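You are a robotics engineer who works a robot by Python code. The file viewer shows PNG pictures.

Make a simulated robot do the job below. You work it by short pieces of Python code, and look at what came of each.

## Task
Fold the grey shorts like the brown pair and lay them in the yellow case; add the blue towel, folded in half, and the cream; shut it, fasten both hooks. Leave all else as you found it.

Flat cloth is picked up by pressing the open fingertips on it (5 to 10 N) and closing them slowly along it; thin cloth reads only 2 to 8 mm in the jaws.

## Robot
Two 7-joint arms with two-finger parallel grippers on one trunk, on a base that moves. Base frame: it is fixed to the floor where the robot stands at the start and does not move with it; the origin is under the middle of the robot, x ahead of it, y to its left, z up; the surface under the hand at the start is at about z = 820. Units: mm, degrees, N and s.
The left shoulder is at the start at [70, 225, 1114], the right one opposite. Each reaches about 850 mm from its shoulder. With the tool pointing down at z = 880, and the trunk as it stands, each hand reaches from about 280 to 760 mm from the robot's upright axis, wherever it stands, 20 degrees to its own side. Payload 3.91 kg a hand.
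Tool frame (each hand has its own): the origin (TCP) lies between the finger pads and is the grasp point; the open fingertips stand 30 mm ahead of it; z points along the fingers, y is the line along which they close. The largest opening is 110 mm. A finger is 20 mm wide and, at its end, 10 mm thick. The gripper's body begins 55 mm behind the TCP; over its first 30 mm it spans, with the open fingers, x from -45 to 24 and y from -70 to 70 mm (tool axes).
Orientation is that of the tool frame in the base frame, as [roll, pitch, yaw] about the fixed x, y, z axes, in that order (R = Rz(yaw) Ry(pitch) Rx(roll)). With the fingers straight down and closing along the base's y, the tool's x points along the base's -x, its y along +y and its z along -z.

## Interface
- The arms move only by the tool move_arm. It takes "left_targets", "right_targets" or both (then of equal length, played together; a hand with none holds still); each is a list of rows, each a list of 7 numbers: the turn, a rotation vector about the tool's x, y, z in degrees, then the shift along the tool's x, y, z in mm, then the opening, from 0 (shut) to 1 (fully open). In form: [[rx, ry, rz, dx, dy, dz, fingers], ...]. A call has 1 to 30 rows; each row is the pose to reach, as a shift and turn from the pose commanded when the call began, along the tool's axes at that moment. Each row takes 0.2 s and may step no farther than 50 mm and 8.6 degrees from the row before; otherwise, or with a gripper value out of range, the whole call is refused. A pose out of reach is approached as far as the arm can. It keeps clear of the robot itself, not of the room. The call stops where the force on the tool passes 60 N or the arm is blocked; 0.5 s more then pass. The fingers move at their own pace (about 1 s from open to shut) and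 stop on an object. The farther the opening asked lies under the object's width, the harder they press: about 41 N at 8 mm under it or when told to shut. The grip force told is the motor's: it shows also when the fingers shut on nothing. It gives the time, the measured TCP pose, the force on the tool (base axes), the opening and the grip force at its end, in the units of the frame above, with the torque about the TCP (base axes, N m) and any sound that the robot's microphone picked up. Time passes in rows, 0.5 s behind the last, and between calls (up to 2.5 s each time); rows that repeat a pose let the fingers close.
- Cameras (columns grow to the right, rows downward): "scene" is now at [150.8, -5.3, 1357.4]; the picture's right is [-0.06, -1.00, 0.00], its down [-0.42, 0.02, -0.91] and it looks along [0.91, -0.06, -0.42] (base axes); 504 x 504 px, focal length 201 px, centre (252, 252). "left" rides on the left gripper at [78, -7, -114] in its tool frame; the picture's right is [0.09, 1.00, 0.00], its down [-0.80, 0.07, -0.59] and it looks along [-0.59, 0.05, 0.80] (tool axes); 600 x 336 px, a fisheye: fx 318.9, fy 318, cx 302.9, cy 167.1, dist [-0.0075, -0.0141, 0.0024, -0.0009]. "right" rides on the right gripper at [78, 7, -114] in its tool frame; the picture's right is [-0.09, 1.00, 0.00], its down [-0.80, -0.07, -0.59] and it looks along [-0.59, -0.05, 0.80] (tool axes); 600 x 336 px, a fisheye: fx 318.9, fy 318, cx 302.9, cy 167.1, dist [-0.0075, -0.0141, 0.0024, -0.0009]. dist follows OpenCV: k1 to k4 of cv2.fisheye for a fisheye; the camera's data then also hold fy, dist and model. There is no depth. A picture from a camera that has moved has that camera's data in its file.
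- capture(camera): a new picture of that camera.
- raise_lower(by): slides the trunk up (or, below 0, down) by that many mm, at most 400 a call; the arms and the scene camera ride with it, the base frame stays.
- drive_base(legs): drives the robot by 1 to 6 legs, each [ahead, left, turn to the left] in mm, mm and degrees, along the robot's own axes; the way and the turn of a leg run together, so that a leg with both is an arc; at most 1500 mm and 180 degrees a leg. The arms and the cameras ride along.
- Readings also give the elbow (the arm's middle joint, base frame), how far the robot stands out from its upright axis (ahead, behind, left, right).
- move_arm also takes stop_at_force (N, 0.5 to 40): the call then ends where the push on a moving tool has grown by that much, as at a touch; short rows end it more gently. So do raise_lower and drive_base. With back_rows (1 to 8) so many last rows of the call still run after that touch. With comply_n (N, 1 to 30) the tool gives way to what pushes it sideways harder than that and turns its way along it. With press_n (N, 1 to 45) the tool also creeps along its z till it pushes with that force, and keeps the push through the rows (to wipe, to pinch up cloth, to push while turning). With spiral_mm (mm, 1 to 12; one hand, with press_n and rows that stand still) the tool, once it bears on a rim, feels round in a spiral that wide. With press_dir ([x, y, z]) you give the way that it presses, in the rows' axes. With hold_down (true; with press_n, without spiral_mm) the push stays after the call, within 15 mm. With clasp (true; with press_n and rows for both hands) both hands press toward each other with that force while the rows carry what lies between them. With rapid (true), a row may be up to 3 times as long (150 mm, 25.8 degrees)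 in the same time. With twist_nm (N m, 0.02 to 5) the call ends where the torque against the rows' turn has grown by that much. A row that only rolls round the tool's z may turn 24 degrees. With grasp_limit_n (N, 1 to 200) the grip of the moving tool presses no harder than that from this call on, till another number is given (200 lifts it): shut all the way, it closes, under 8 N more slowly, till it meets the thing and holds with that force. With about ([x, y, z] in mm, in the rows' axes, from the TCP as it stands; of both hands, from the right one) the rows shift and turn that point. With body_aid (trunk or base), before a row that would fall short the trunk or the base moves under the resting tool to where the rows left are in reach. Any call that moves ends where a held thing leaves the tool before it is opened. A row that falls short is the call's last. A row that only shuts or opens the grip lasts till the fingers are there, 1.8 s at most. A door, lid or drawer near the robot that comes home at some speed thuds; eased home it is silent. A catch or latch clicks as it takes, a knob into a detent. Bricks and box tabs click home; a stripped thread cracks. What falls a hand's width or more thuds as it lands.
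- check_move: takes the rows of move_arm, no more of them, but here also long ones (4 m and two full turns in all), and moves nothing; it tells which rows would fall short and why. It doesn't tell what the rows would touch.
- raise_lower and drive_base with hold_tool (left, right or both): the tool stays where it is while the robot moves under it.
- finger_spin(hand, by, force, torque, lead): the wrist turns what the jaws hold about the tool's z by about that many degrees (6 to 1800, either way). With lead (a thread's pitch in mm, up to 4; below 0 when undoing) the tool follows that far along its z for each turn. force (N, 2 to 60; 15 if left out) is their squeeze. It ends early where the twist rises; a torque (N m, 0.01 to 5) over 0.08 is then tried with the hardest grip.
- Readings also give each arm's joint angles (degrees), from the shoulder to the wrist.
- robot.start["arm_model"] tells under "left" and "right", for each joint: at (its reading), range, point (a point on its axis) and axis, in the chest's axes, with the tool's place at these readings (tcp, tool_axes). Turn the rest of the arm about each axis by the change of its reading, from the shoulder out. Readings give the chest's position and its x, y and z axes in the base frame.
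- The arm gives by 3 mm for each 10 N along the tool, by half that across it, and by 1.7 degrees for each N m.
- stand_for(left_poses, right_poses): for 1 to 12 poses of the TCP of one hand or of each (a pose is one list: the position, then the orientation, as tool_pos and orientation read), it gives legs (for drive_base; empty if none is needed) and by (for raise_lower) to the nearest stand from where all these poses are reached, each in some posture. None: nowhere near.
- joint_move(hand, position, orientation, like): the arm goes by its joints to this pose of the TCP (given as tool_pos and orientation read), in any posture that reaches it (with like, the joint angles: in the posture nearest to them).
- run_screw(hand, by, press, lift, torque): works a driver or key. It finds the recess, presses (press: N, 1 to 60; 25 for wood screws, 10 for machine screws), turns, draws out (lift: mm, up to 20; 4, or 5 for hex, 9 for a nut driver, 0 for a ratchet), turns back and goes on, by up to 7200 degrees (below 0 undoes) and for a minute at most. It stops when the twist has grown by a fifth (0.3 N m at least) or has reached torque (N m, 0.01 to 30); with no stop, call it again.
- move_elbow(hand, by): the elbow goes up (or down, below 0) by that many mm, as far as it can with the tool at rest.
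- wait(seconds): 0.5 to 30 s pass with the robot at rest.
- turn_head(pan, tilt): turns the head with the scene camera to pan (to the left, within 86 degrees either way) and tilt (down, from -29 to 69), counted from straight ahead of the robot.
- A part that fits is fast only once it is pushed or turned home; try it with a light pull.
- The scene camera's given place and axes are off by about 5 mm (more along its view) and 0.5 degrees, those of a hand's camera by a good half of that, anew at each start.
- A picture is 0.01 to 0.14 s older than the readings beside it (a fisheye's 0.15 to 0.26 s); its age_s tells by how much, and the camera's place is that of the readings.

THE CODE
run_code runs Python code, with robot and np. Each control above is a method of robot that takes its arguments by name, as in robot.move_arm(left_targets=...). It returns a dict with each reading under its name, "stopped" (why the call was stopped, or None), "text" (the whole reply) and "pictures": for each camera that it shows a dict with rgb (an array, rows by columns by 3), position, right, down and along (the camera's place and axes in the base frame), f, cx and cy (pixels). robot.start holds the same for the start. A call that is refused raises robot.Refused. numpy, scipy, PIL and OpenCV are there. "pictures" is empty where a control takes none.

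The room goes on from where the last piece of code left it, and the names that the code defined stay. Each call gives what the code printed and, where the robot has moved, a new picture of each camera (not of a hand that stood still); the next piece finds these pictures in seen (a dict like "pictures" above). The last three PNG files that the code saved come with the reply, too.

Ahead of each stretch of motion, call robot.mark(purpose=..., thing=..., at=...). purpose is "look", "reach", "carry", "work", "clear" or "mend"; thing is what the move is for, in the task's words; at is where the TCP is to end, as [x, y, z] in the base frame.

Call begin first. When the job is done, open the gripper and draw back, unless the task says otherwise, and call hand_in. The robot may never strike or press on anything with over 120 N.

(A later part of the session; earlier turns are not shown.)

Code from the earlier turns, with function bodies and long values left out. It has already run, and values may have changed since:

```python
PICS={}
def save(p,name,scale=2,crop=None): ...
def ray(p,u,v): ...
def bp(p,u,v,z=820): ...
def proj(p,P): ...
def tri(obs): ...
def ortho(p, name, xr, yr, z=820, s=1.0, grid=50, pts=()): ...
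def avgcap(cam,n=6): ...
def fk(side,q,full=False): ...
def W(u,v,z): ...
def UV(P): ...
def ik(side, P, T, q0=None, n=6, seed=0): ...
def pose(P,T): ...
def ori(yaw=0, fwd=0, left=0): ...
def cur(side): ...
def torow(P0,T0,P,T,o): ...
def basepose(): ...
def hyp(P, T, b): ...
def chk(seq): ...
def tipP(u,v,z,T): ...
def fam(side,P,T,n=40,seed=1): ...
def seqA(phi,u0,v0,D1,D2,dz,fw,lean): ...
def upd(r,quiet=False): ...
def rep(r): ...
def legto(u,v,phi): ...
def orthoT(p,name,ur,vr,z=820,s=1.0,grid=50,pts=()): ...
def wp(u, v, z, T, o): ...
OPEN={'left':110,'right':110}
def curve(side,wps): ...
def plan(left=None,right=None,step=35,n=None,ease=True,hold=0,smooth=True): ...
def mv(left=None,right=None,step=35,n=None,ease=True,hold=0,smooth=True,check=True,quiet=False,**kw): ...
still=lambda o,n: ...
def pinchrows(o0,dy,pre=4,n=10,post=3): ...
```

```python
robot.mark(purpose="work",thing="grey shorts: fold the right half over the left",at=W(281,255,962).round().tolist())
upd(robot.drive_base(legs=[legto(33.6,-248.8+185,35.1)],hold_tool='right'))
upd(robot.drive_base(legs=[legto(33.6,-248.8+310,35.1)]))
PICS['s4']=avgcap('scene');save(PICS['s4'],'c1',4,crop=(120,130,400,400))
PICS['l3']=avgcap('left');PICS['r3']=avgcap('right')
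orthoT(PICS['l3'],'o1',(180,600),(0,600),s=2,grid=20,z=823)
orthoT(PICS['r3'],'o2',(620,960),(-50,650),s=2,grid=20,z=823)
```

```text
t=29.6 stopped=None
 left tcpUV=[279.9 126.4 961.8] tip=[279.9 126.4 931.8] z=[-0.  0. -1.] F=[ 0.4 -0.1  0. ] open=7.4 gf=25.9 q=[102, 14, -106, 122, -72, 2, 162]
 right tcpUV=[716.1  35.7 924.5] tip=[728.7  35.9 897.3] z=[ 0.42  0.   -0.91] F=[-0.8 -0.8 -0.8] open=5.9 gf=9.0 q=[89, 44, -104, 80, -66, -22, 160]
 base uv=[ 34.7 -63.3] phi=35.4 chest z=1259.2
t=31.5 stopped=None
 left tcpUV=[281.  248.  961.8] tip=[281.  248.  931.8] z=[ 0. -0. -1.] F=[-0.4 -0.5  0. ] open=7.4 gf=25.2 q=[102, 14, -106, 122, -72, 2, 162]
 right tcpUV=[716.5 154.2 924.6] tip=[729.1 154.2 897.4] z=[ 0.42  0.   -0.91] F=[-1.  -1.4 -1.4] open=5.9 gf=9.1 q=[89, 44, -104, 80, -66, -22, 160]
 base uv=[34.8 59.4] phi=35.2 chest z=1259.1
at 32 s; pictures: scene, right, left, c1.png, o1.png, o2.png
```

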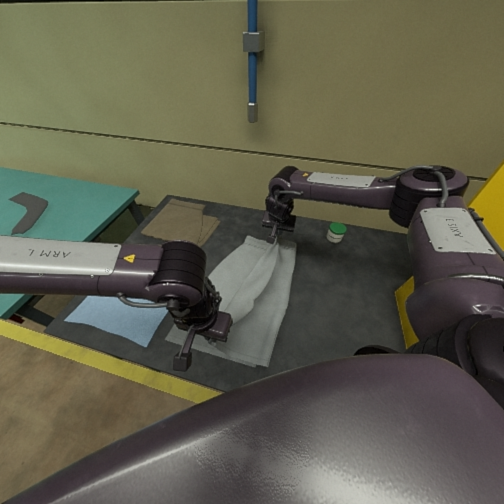

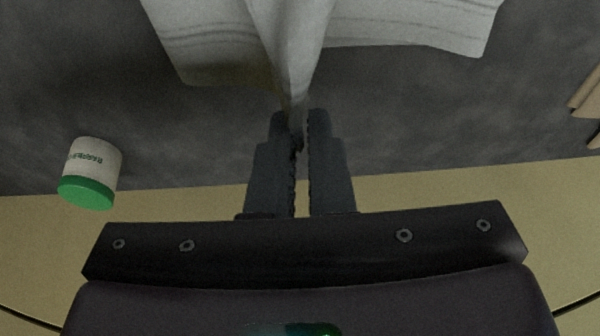

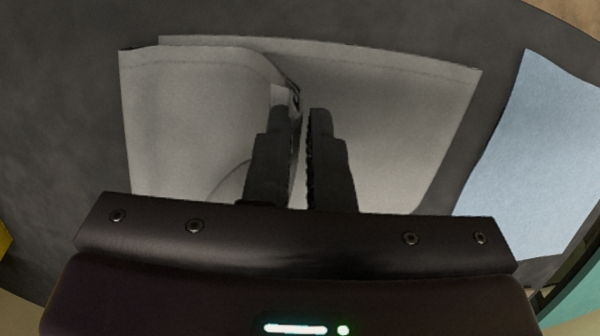

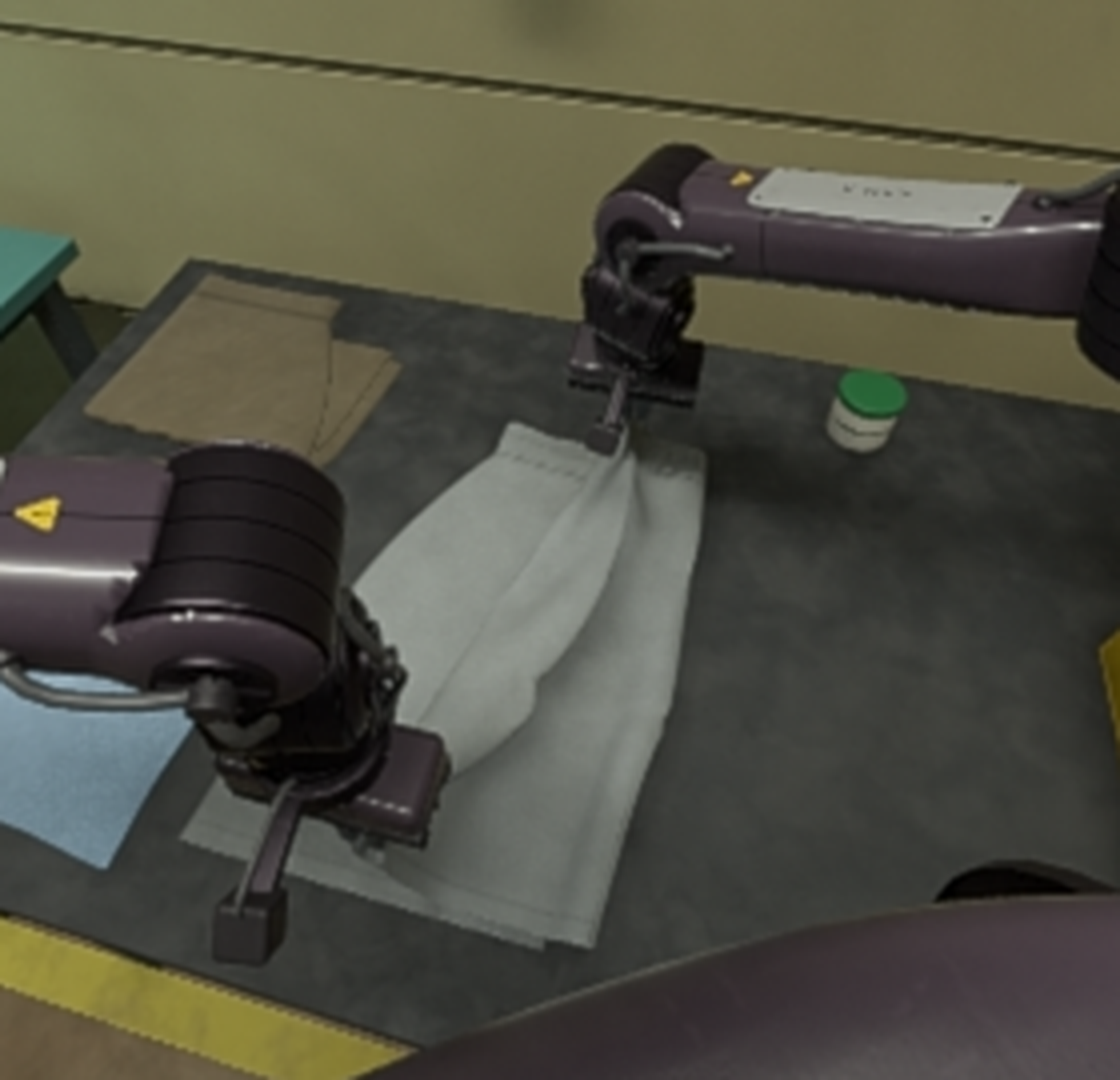

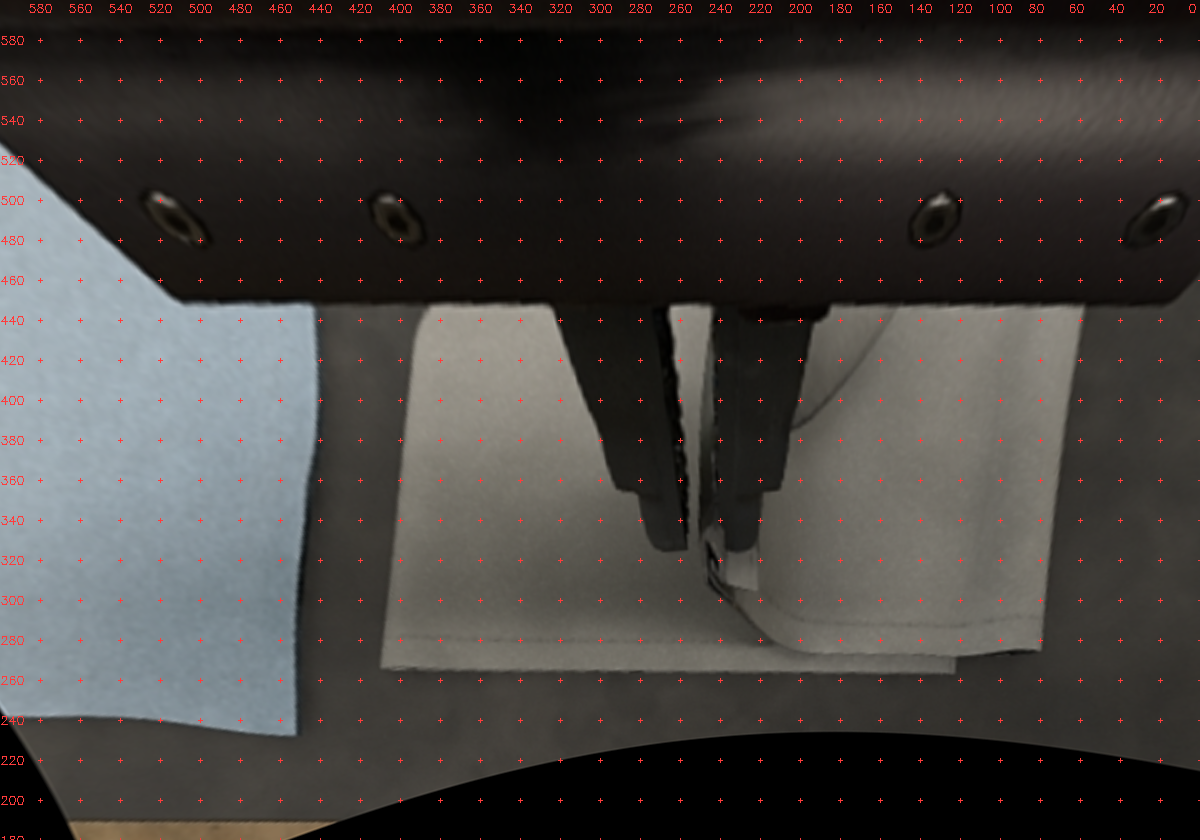

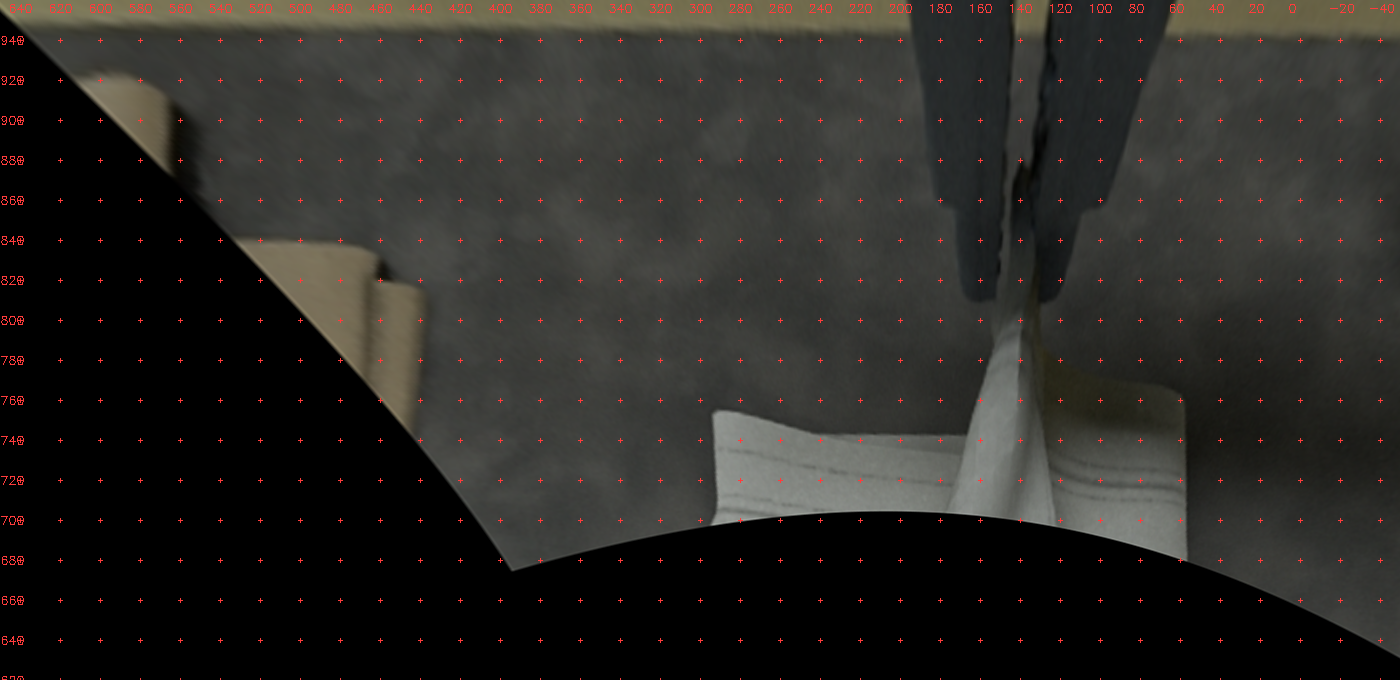

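```python
robot.mark(purpose="work",thing="grey shorts: fold the right half over the left",at=W(282,360,868).round().tolist())
r=mv(left=[wp(282,305,878,ori(0,0,-20),0),wp(282,343,843,ori(0,0,-38),0)],right=[wp(730,198,868,ori(0,25,-15),0),wp(730,228,846,ori(0,25,-28),0)],n=10)
PICS['s5']=avgcap('scene');save(PICS['s5'],'c1',4,crop=(120,130,400,400))
PICS['l3']=avgcap('left');PICS['r3']=avgcap('right')
orthoT(PICS['l3'],'o1',(180,600),(0,600),s=2,grid=20,z=826)
orthoT(PICS['s5'],'o2',(180,860),(-50,650),s=1.5,grid=50,z=826)
```

```text
t=35.6 stopped=None
 left tcpUV=[281.3 361.5 866.3] tip=[281.4 343.1 842.6] z=[ 0.   -0.61 -0.79] F=[ 0.5 -0.7  1.1] open=3.7 gf=41.0 q=[85, 45, -117, 101, -47, 26, 112]
 right tcpUV=[717.6 242.4 870.2] tip=[730.3 229.6 846.2] z=[ 0.42 -0.42 -0.8 ] F=[-1.5 -1.1 -0.7] open=4.8 gf=40.5 q=[67, 3, -55, 18, -60, -74, 109]
 base uv=[34.7 59.2] phi=35.2 chest z=1259.8
left joints allow a turn about the tool's z of: [290.0, -70.0]
right joints allow a turn about the tool's z of: [170.0, -280.0]
at 36 s; pictures: scene, right, left, c1.png, o1.png, o2.png
```

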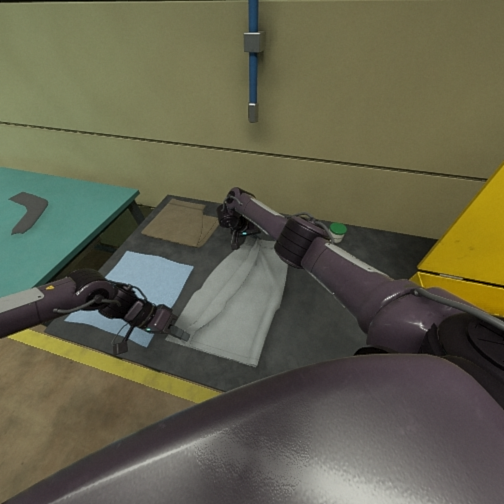

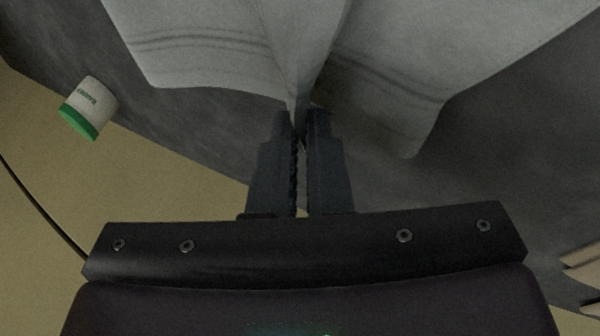

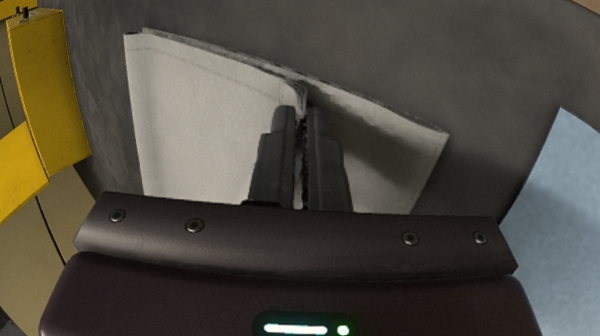

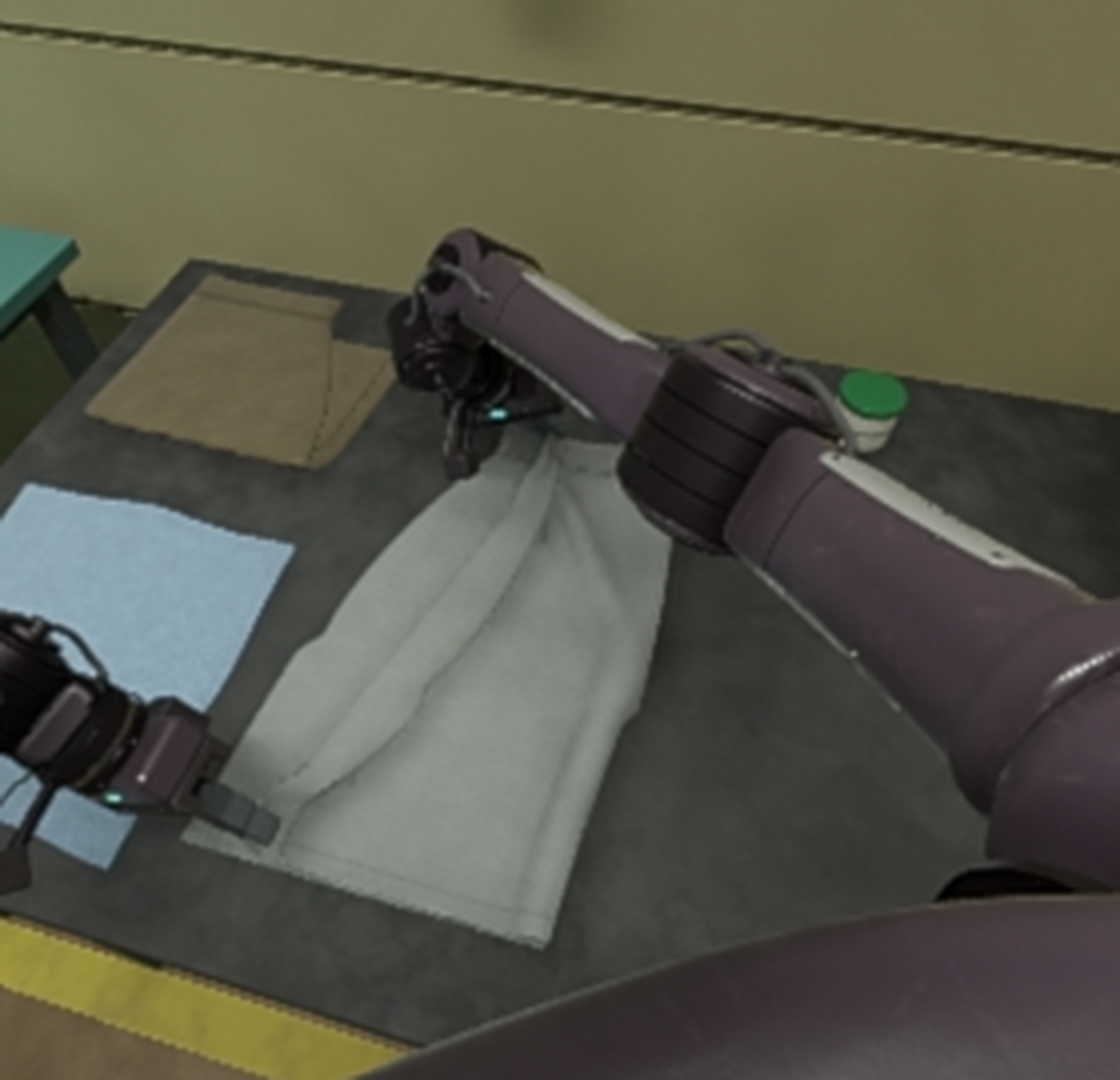

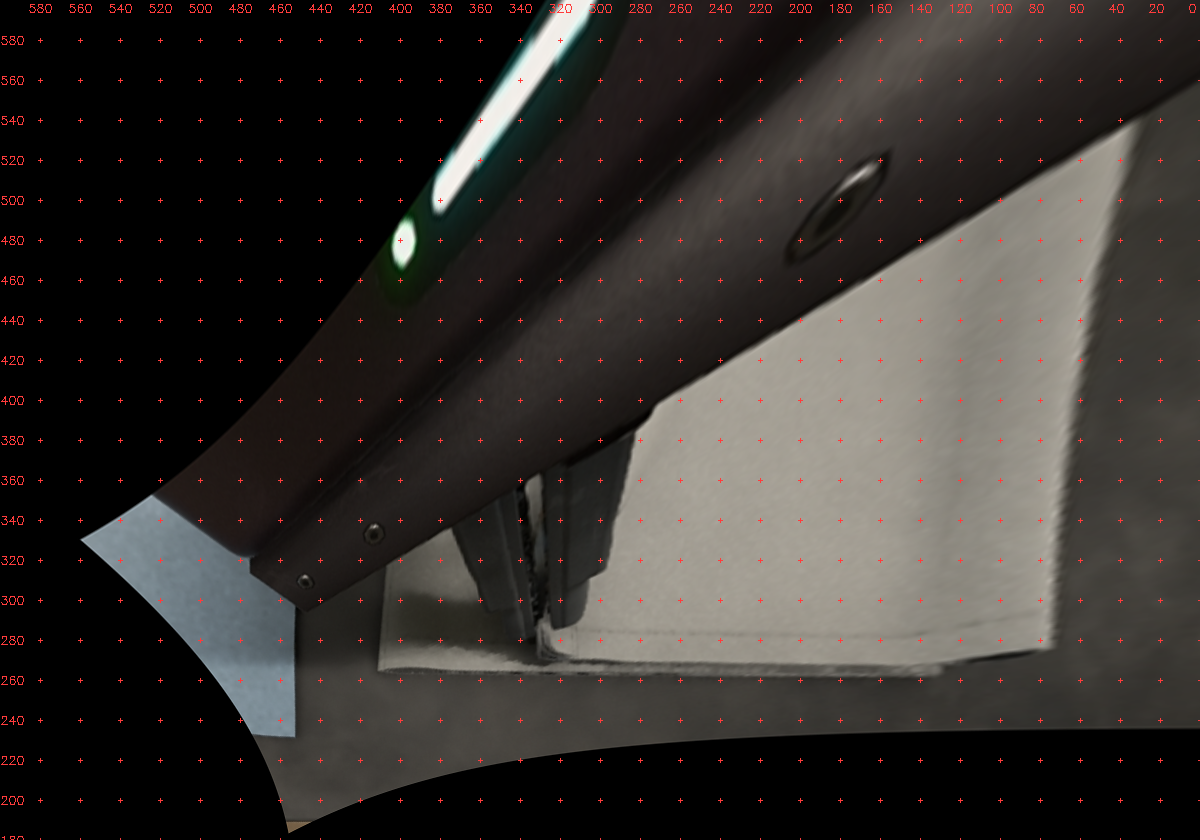

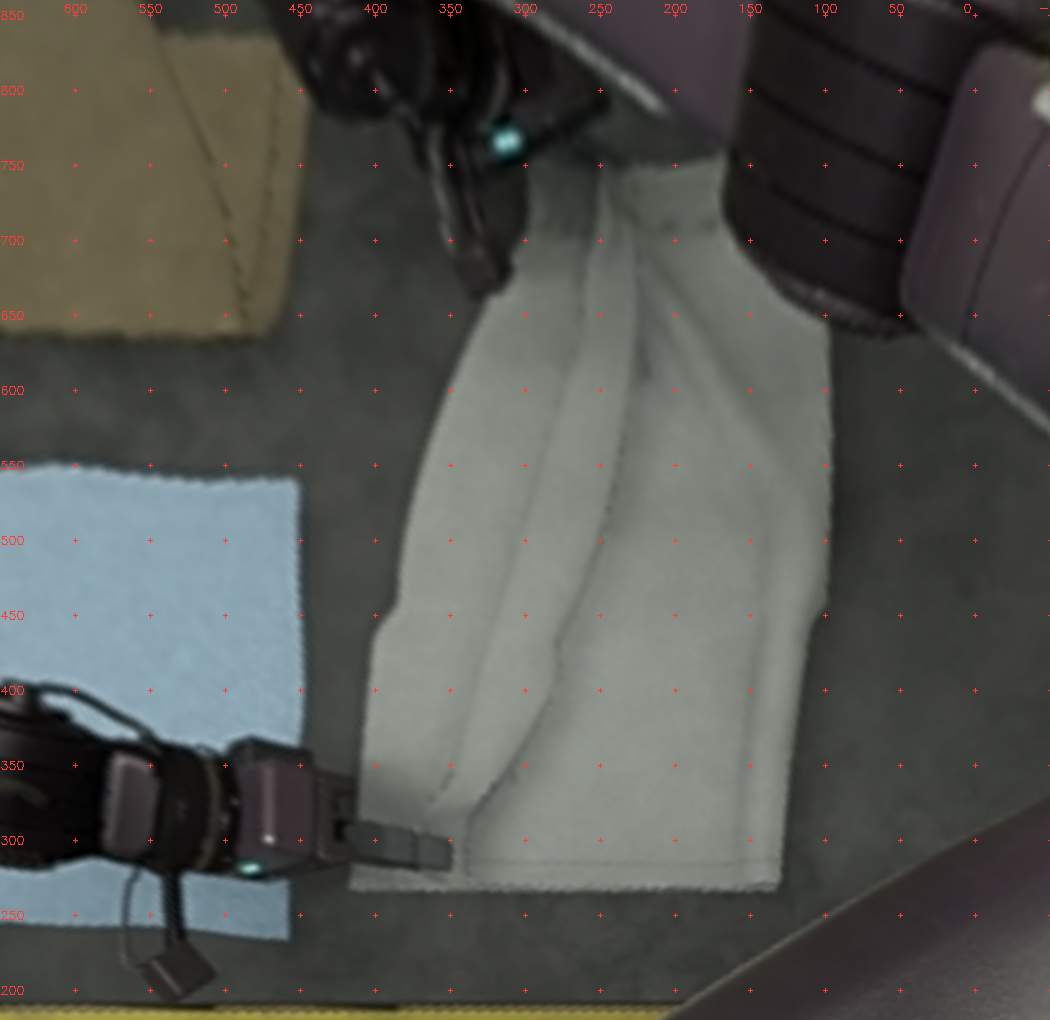

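```python
robot.mark(purpose="clear",thing="grey shorts: let go of the corners",at=W(282,364,871).round().tolist())
r=mv(left=[wp(281.4,345,847,ori(0,0,-38),32)],right=[wp(730.3,232,849,ori(0,25,-28),32)],n=4,hold=1)
PICS['s5']=avgcap('scene');save(PICS['s5'],'c1',5,crop=(140,200,330,380))
save(avgcap('left'),'c2',4,crop=(180,20,460,230));save(avgcap('right'),'c3',4,crop=(160,0,460,230))
```

```text
t=37.6 stopped=None
 left tcpUV=[282.1 364.  871.5] tip=[282.  345.5 847.9] z=[-0.   -0.62 -0.79] F=[-2.7  0.4  1.1] open=32.6 gf=0.0 q=[86, 45, -117, 101, -48, 27, 111]
 right tcpUV=[718.3 244.8 872.5] tip=[730.9 231.9 848.5] z=[ 0.42 -0.43 -0.8 ] F=[ 0.1 -0.3 -0.2] open=31.8 gf=0.1 q=[68, 2, -55, 17, -59, -74, 108]
 base uv=[34.7 59.2] phi=35.2 chest z=1259.8
left joints allow a turn about the tool's z of: [300.0, -70.0]
right joints allow a turn about the tool's z of: [170.0, -280.0]
at 38 s; pictures: scene, right, left, c1.png, c2.png, c3.png
```

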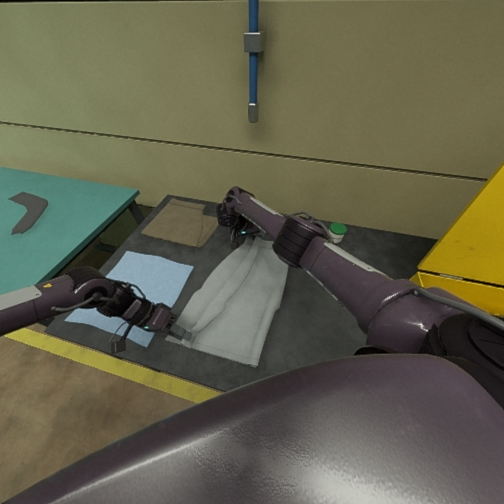

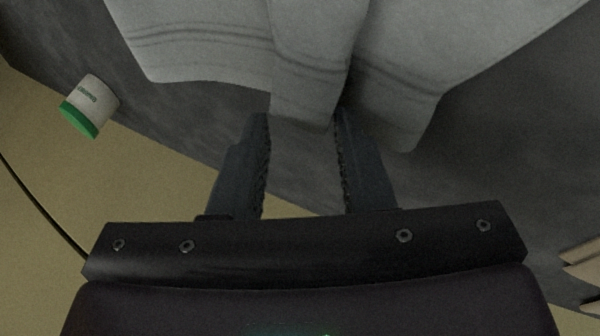

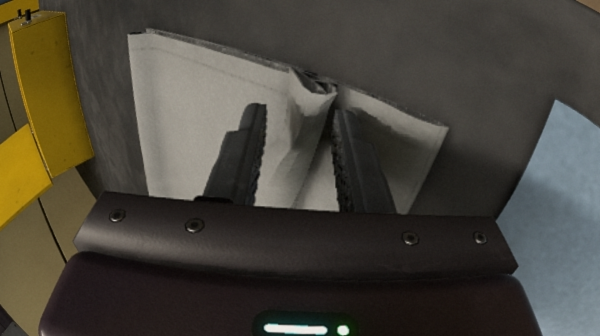

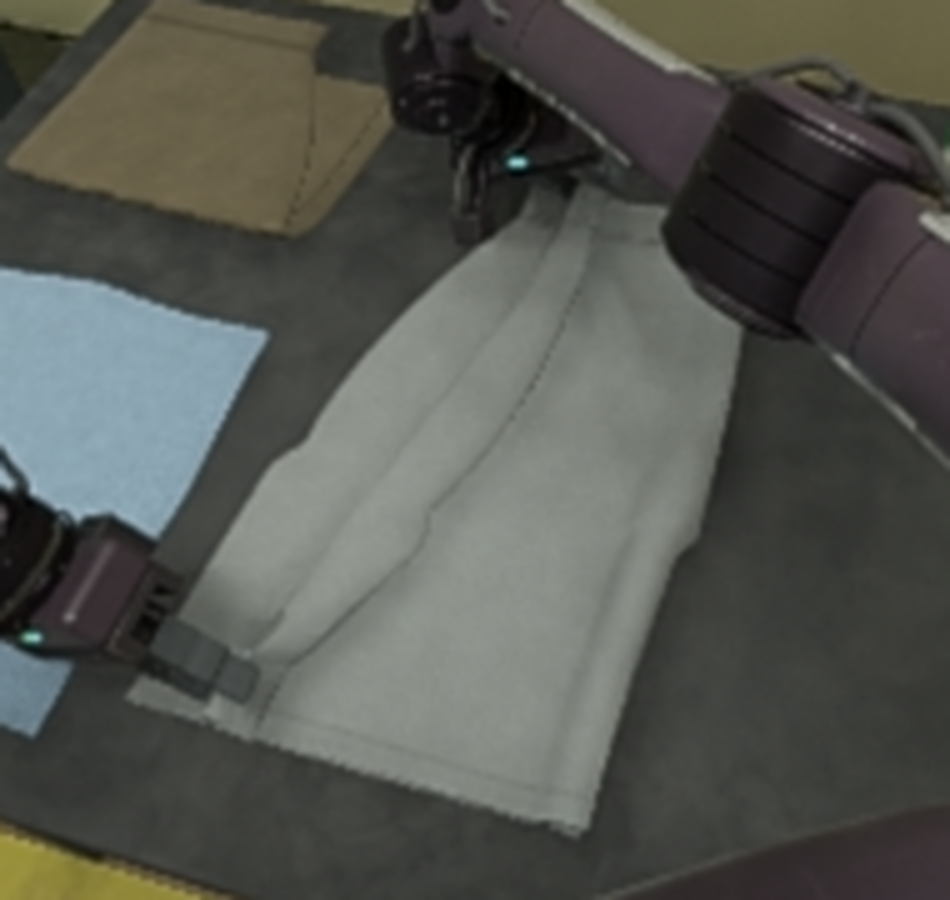

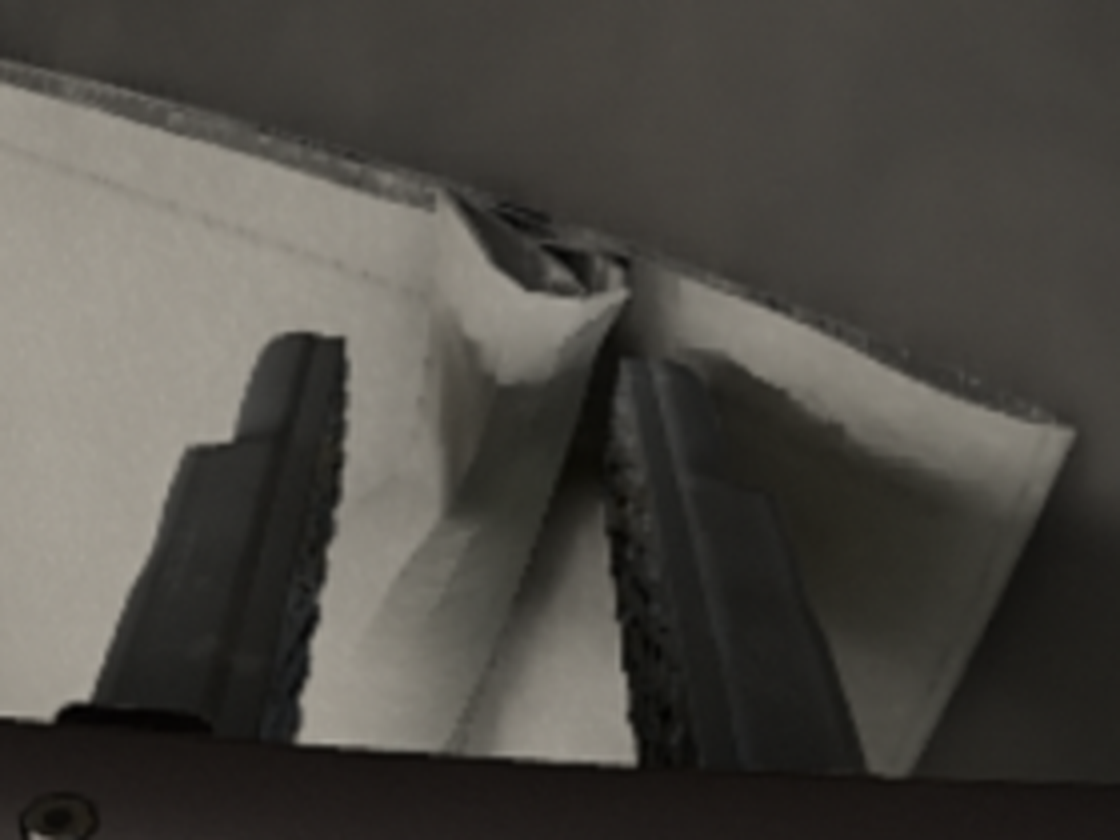

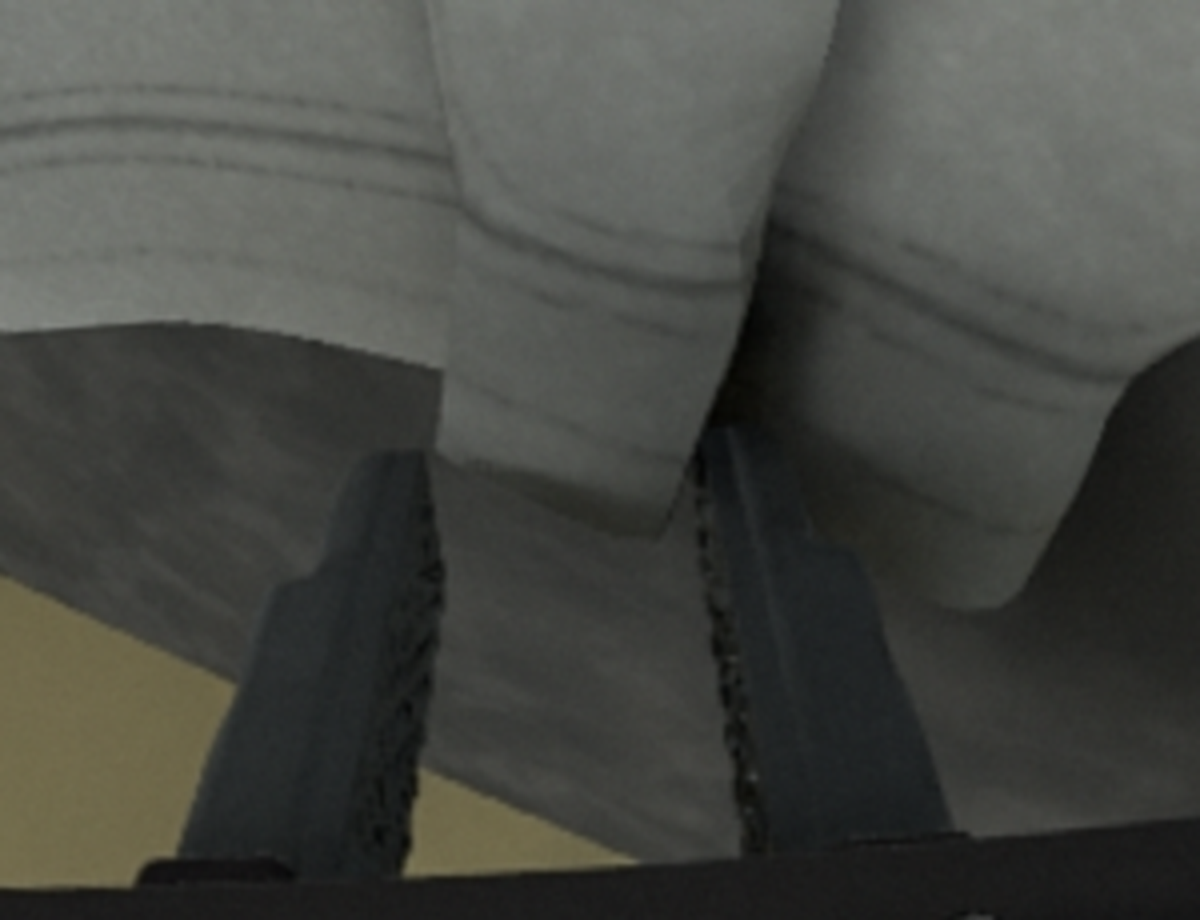

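```python
PICS['l4']=avgcap('left');PICS['r4']=avgcap('right')
robot.mark(purpose="mend",thing="grey shorts: brush out the turned-back side edge",at=W(355,275,900).round().tolist())
L=[wp(284,352,880,ori(-12,0,-28),40),wp(355,275,875,ori(-110,0,-5),110)]
R=[wp(726,236,880,ori(10,22,-20),40),wp(655,195,875,ori(85,0,-5),110)]
a=plan(L,R,step=38);print(len(a['left_targets']),robot.check_move(**a)['text'])
print(chk([((34.7,59.2,35.2,0),L[0][:2],R[0][:2]),((34.7,59.2,35.2,0),L[1][:2],R[1][:2]),((34.7,59.2,35.2,0),tipP(355,270,832,ori(-110,0,-5)),tipP(655,195,832,ori(85,0,-5))),((34.7,59.2,35.2,0),tipP(380,400,832,ori(-110,0,-5)),tipP(675,320,832,ori(85,0,-5)))]))
```

```text
19 right hand would fall short: row 14, 15, 16, 17, 18, 19 (row 14: the arm would meet the robot's body; short by 7.0 mm and 5.0 degrees; another posture of the arm reaches the last pose; with body_aid the robot looks for a place from which the rows are in reach)
every row is in reach
at 38 s; pictures: scene
```

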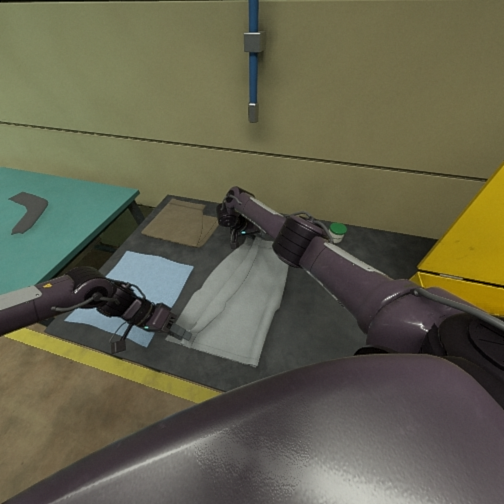

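```python
def tryplan(L,R,**k):
    a=plan(L,R,**k);return len(next(iter(a.values()))),robot.check_move(**a)['text']
for R in([wp(726,236,880,ori(0,22,-10),40),wp(655,195,875,ori(85,0,-5),110)],
         [wp(715,215,880,ori(0,20,0),40),wp(655,195,875,ori(85,0,0),110)],
         [wp(715,225,880,ori(40,20,-10),40),wp(655,195,875,ori(85,0,0),110)],
         [wp(726,236,880,ori(10,22,-20),40),wp(655,195,875,ori(85,0,0),110)],
         [wp(720,225,880,ori(10,10,-20),40),wp(655,195,875,ori(85,0,0),110)]):
    print(tryplan(L,R,step=38),'\n',tryplan(L,R,step=45))
```

```text
(20, 'every row is in reach') 
 (17, 'every row is in reach')
(21, 'every row is in reach') 
 (18, 'every row is in reach')
(22, "right hand would fall short: row 14, 15, 16, 17, 18, 19, 20, 21, 22 (row 14: the arm would meet the robot's body; short by 5.0 mm and 4.0 degrees; another posture of the arm reaches the last pose; with body_aid the robot looks for a place from which the rows are in reach)") 
 (19, "right hand would fall short: row 12, 13, 14, 15, 16, 17, 18, 19 (row 12: the arm would meet the robot's body; short by 4.0 mm and 3.0 degrees; another posture of the arm reaches the last pose; with body_aid the robot looks for a place from which the rows are in reach)")
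(19, "right hand would fall short: row 14, 15, 16, 17, 18, 19 (row 14: the arm would meet the robot's body; short by 5.0 mm and 4.0 degrees; another posture of the arm reaches the last pose; with body_aid the robot looks for a place from which the rows are in reach)") 
 (17, "right hand would fall short: row 13, 14, 15, 16, 17 (row 13: the arm would meet the robot's body; short by 10.0 mm and 7.0 degrees; another posture of the arm reaches the last pose; with body_aid the robot looks for a place from which the rows are in reach)")
(20, "right hand would fall short: row 13, 14, 15, 16, 17, 18, 19, 20 (row 13: the arm would meet the robot's body; short by 3.0 mm and 3.0 degrees; another posture of the arm reaches the last pose; with body_aid the robot looks for a place from which the rows are in reach)") 
 (17, "right hand would fall short: row 11, 12, 13, 14, 15, 16, 17 (row 11: the arm would meet the robot's body; short by 3.0 mm and 3.0 degrees; another posture of the arm reaches the last pose; with body_aid the robot looks for a place from which the rows are in reach)")
at 38 s; pictures: scene
```

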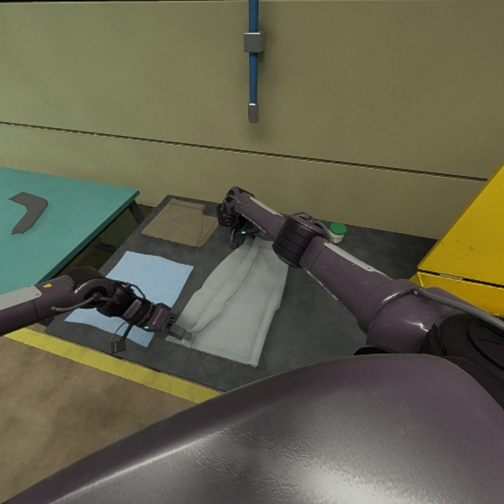

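```python
R=[wp(726,238,882,ori(0,22,-10),40),wp(655,195,875,ori(85,0,-5),110)]
r=mv(L,R,step=42)
PICS['l5']=avgcap('left');PICS['r5']=avgcap('right');PICS['s6']=avgcap('scene')
orthoT(PICS['l5'],'o1',(220,560),(100,480),s=3,grid=20,z=833)
orthoT(PICS['r5'],'o2',(480,820),(60,440),s=3,grid=20,z=833)
orthoT(PICS['s6'],'o3',(180,860),(-50,650),s=1.5,grid=50,z=830)
```

```text
t=42.2 stopped=None
 left tcpUV=[355.8 277.4 904.2] tip=[355.7 274.7 874.3] z=[-0.   -0.09 -1.  ] F=[-0.7  0.2  1.7] open=108.4 gf=0.1 q=[105, 8, -124, 104, -51, 10, 40]
 right tcpUV=[654.5 198.  904.5] tip=[654.6 195.5 874.6] z=[ 0.   -0.09 -1.  ] F=[ 0.5 -1.6 -0.9] open=107.7 gf=0.0 q=[83, 28, -95, 57, -84, -3, 70]
 base uv=[34.7 59.2] phi=35.2 chest z=1259.2
left joints allow a turn about the tool's z of: [230.0, -140.0]
right joints allow a turn about the tool's z of: [100.0, -260.0]
at 42 s; pictures: scene, right, left, o1.png, o2.png, o3.png
```

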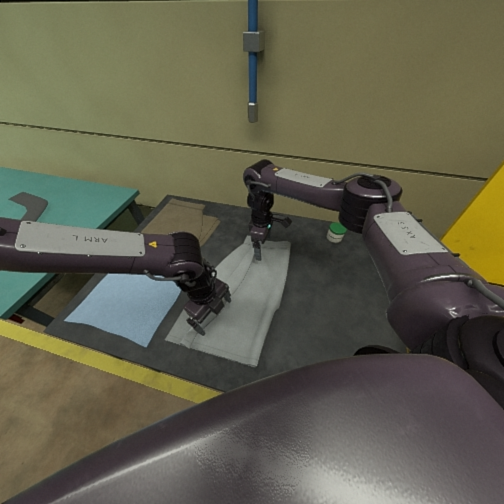

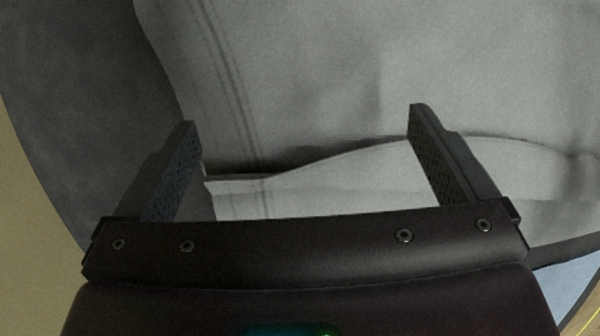

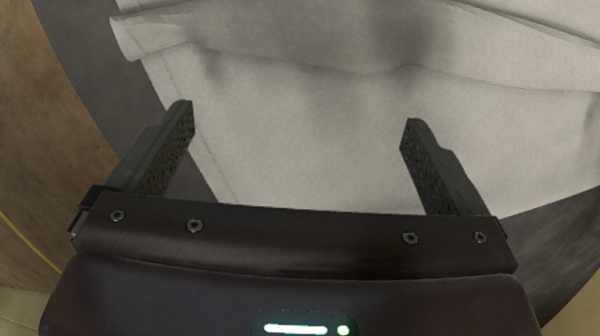

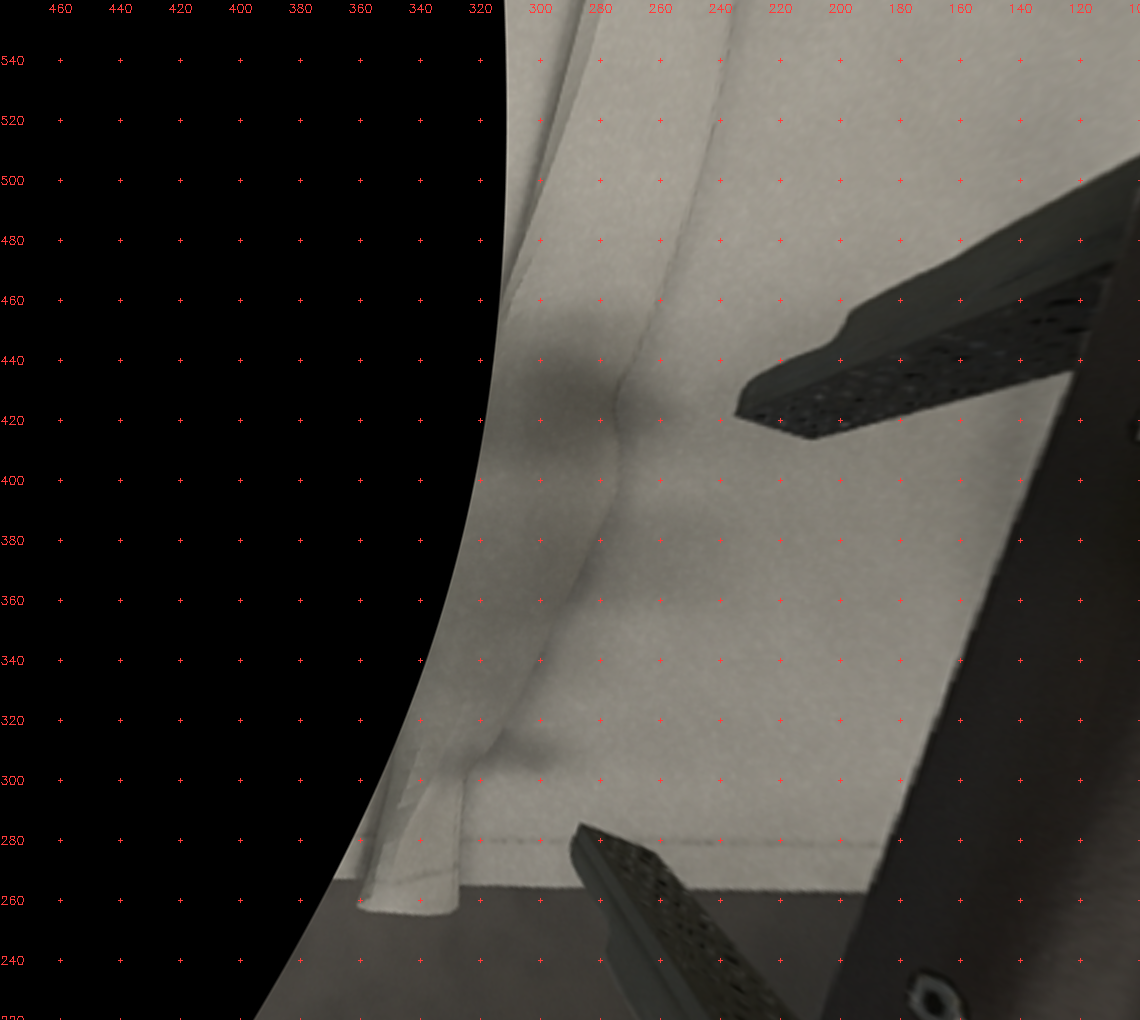

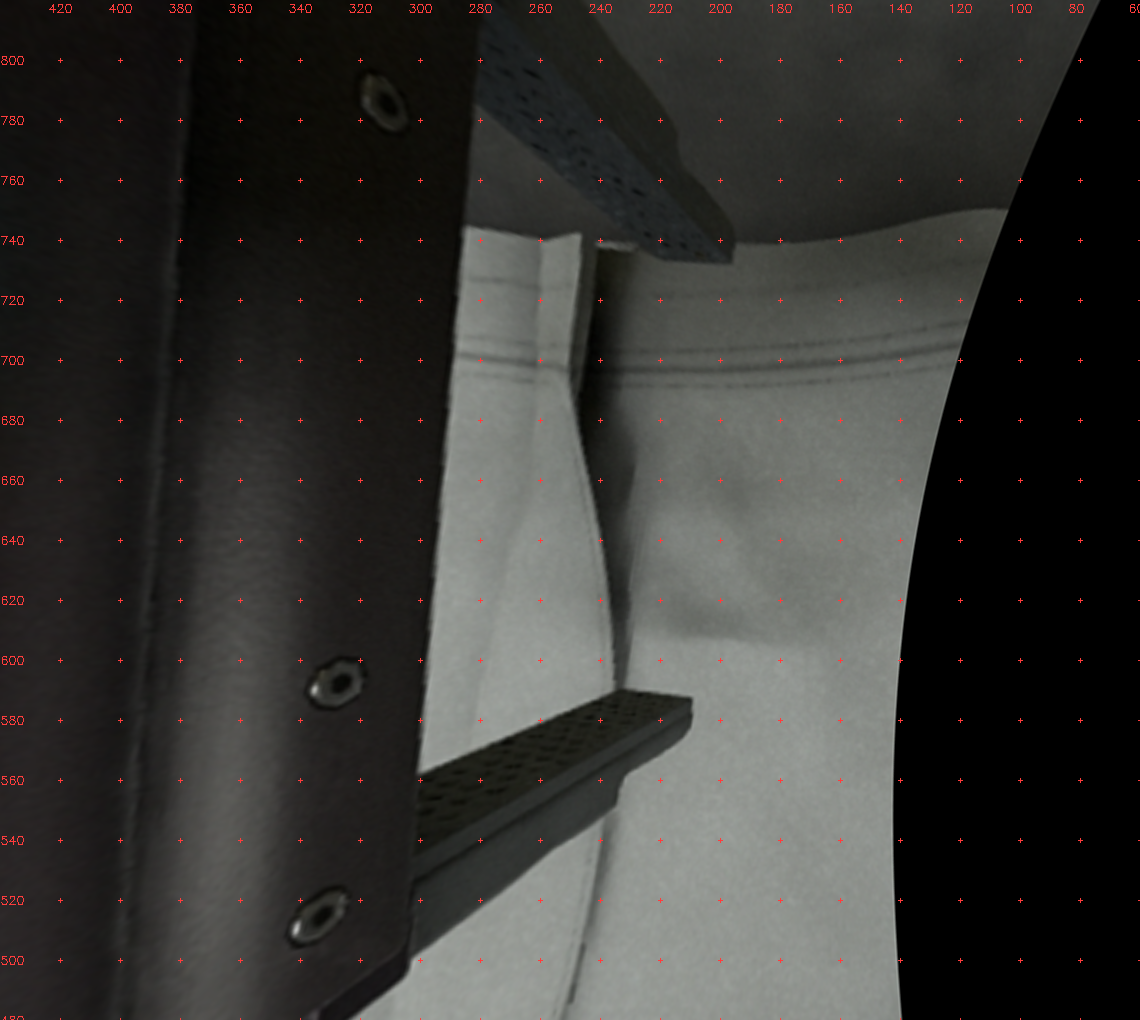

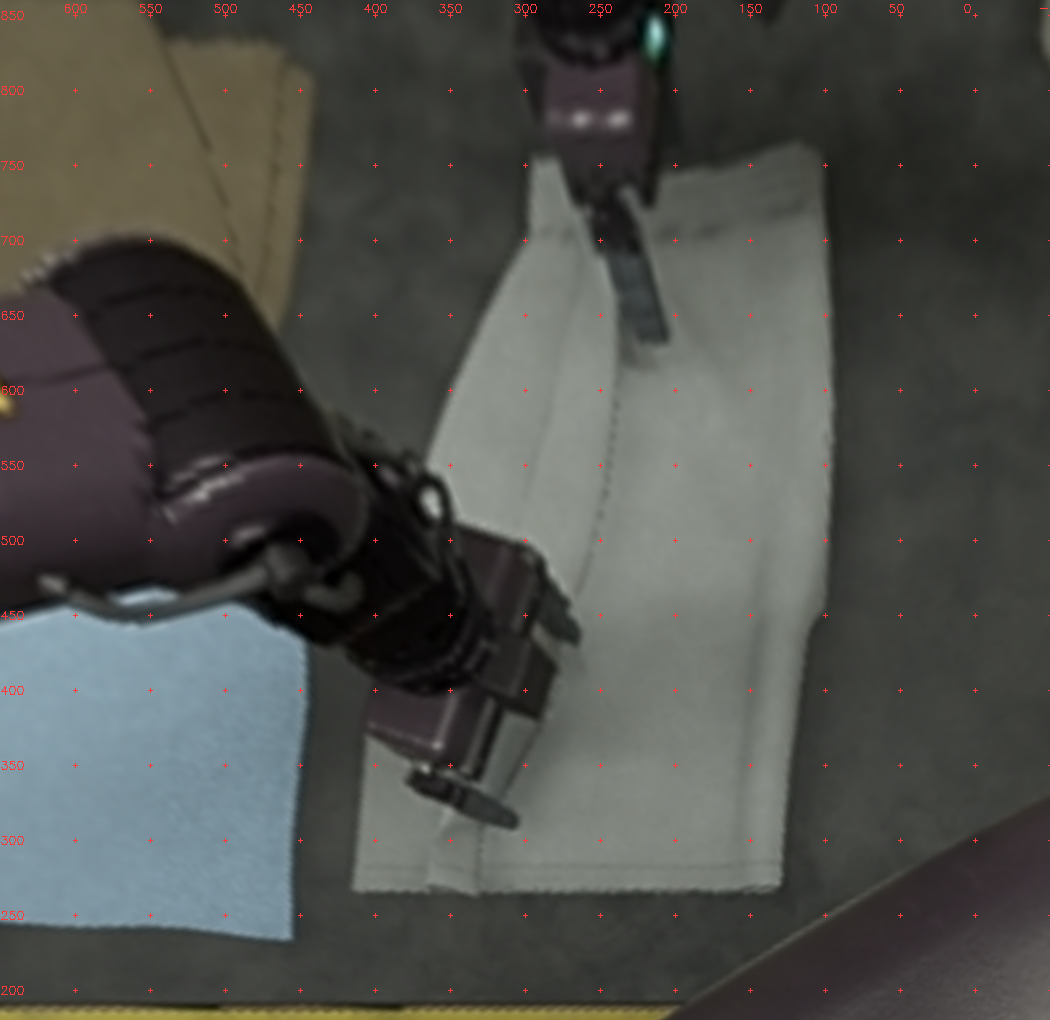

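```python
robot.mark(purpose="mend",thing="grey shorts: brush out the turned-back side edge",at=W(370,405,860).round().tolist())
TL=ori(-108,0,-5);TR=ori(86,0,-3)
L=[wp(354,274,836,TL,110),wp(355,284,830.5,TL,110),wp(364,340,830.5,TL,110)]
R=[wp(655,204,836,TR,110),wp(655,214,831,TR,110),wp(657,268,831,TR,110)]
r=mv(L,R,step=13)
PICS['s7']=avgcap('scene')
orthoT(PICS['s7'],'o3',(180,860),(-50,650),s=1.5,grid=50,z=830)
```

```text
t=45.5 stopped=None
 left tcpUV=[363.5 343.7 861. ] tip=[363.6 341.1 831.1] z=[ 0.   -0.09 -1.  ] F=[-1.9 -2.6  0.7] open=108.4 gf=0.2 q=[100, 13, -129, 97, -48, 8, 30]
 right tcpUV=[657.7 270.  861.1] tip=[657.7 268.4 831.1] z=[-0.   -0.05 -1.  ] F=[ 1.  -2.2 -1. ] open=107.7 gf=0.0 q=[82, 6, -112, 29, -74, 14, 65]
 base uv=[34.7 59.2] phi=35.2 chest z=1259.9
left joints allow a turn about the tool's z of: [210.0, -160.0]
right joints allow a turn about the tool's z of: [120.0, -260.0]
at 46 s; pictures: scene, right, left, o3.png
```

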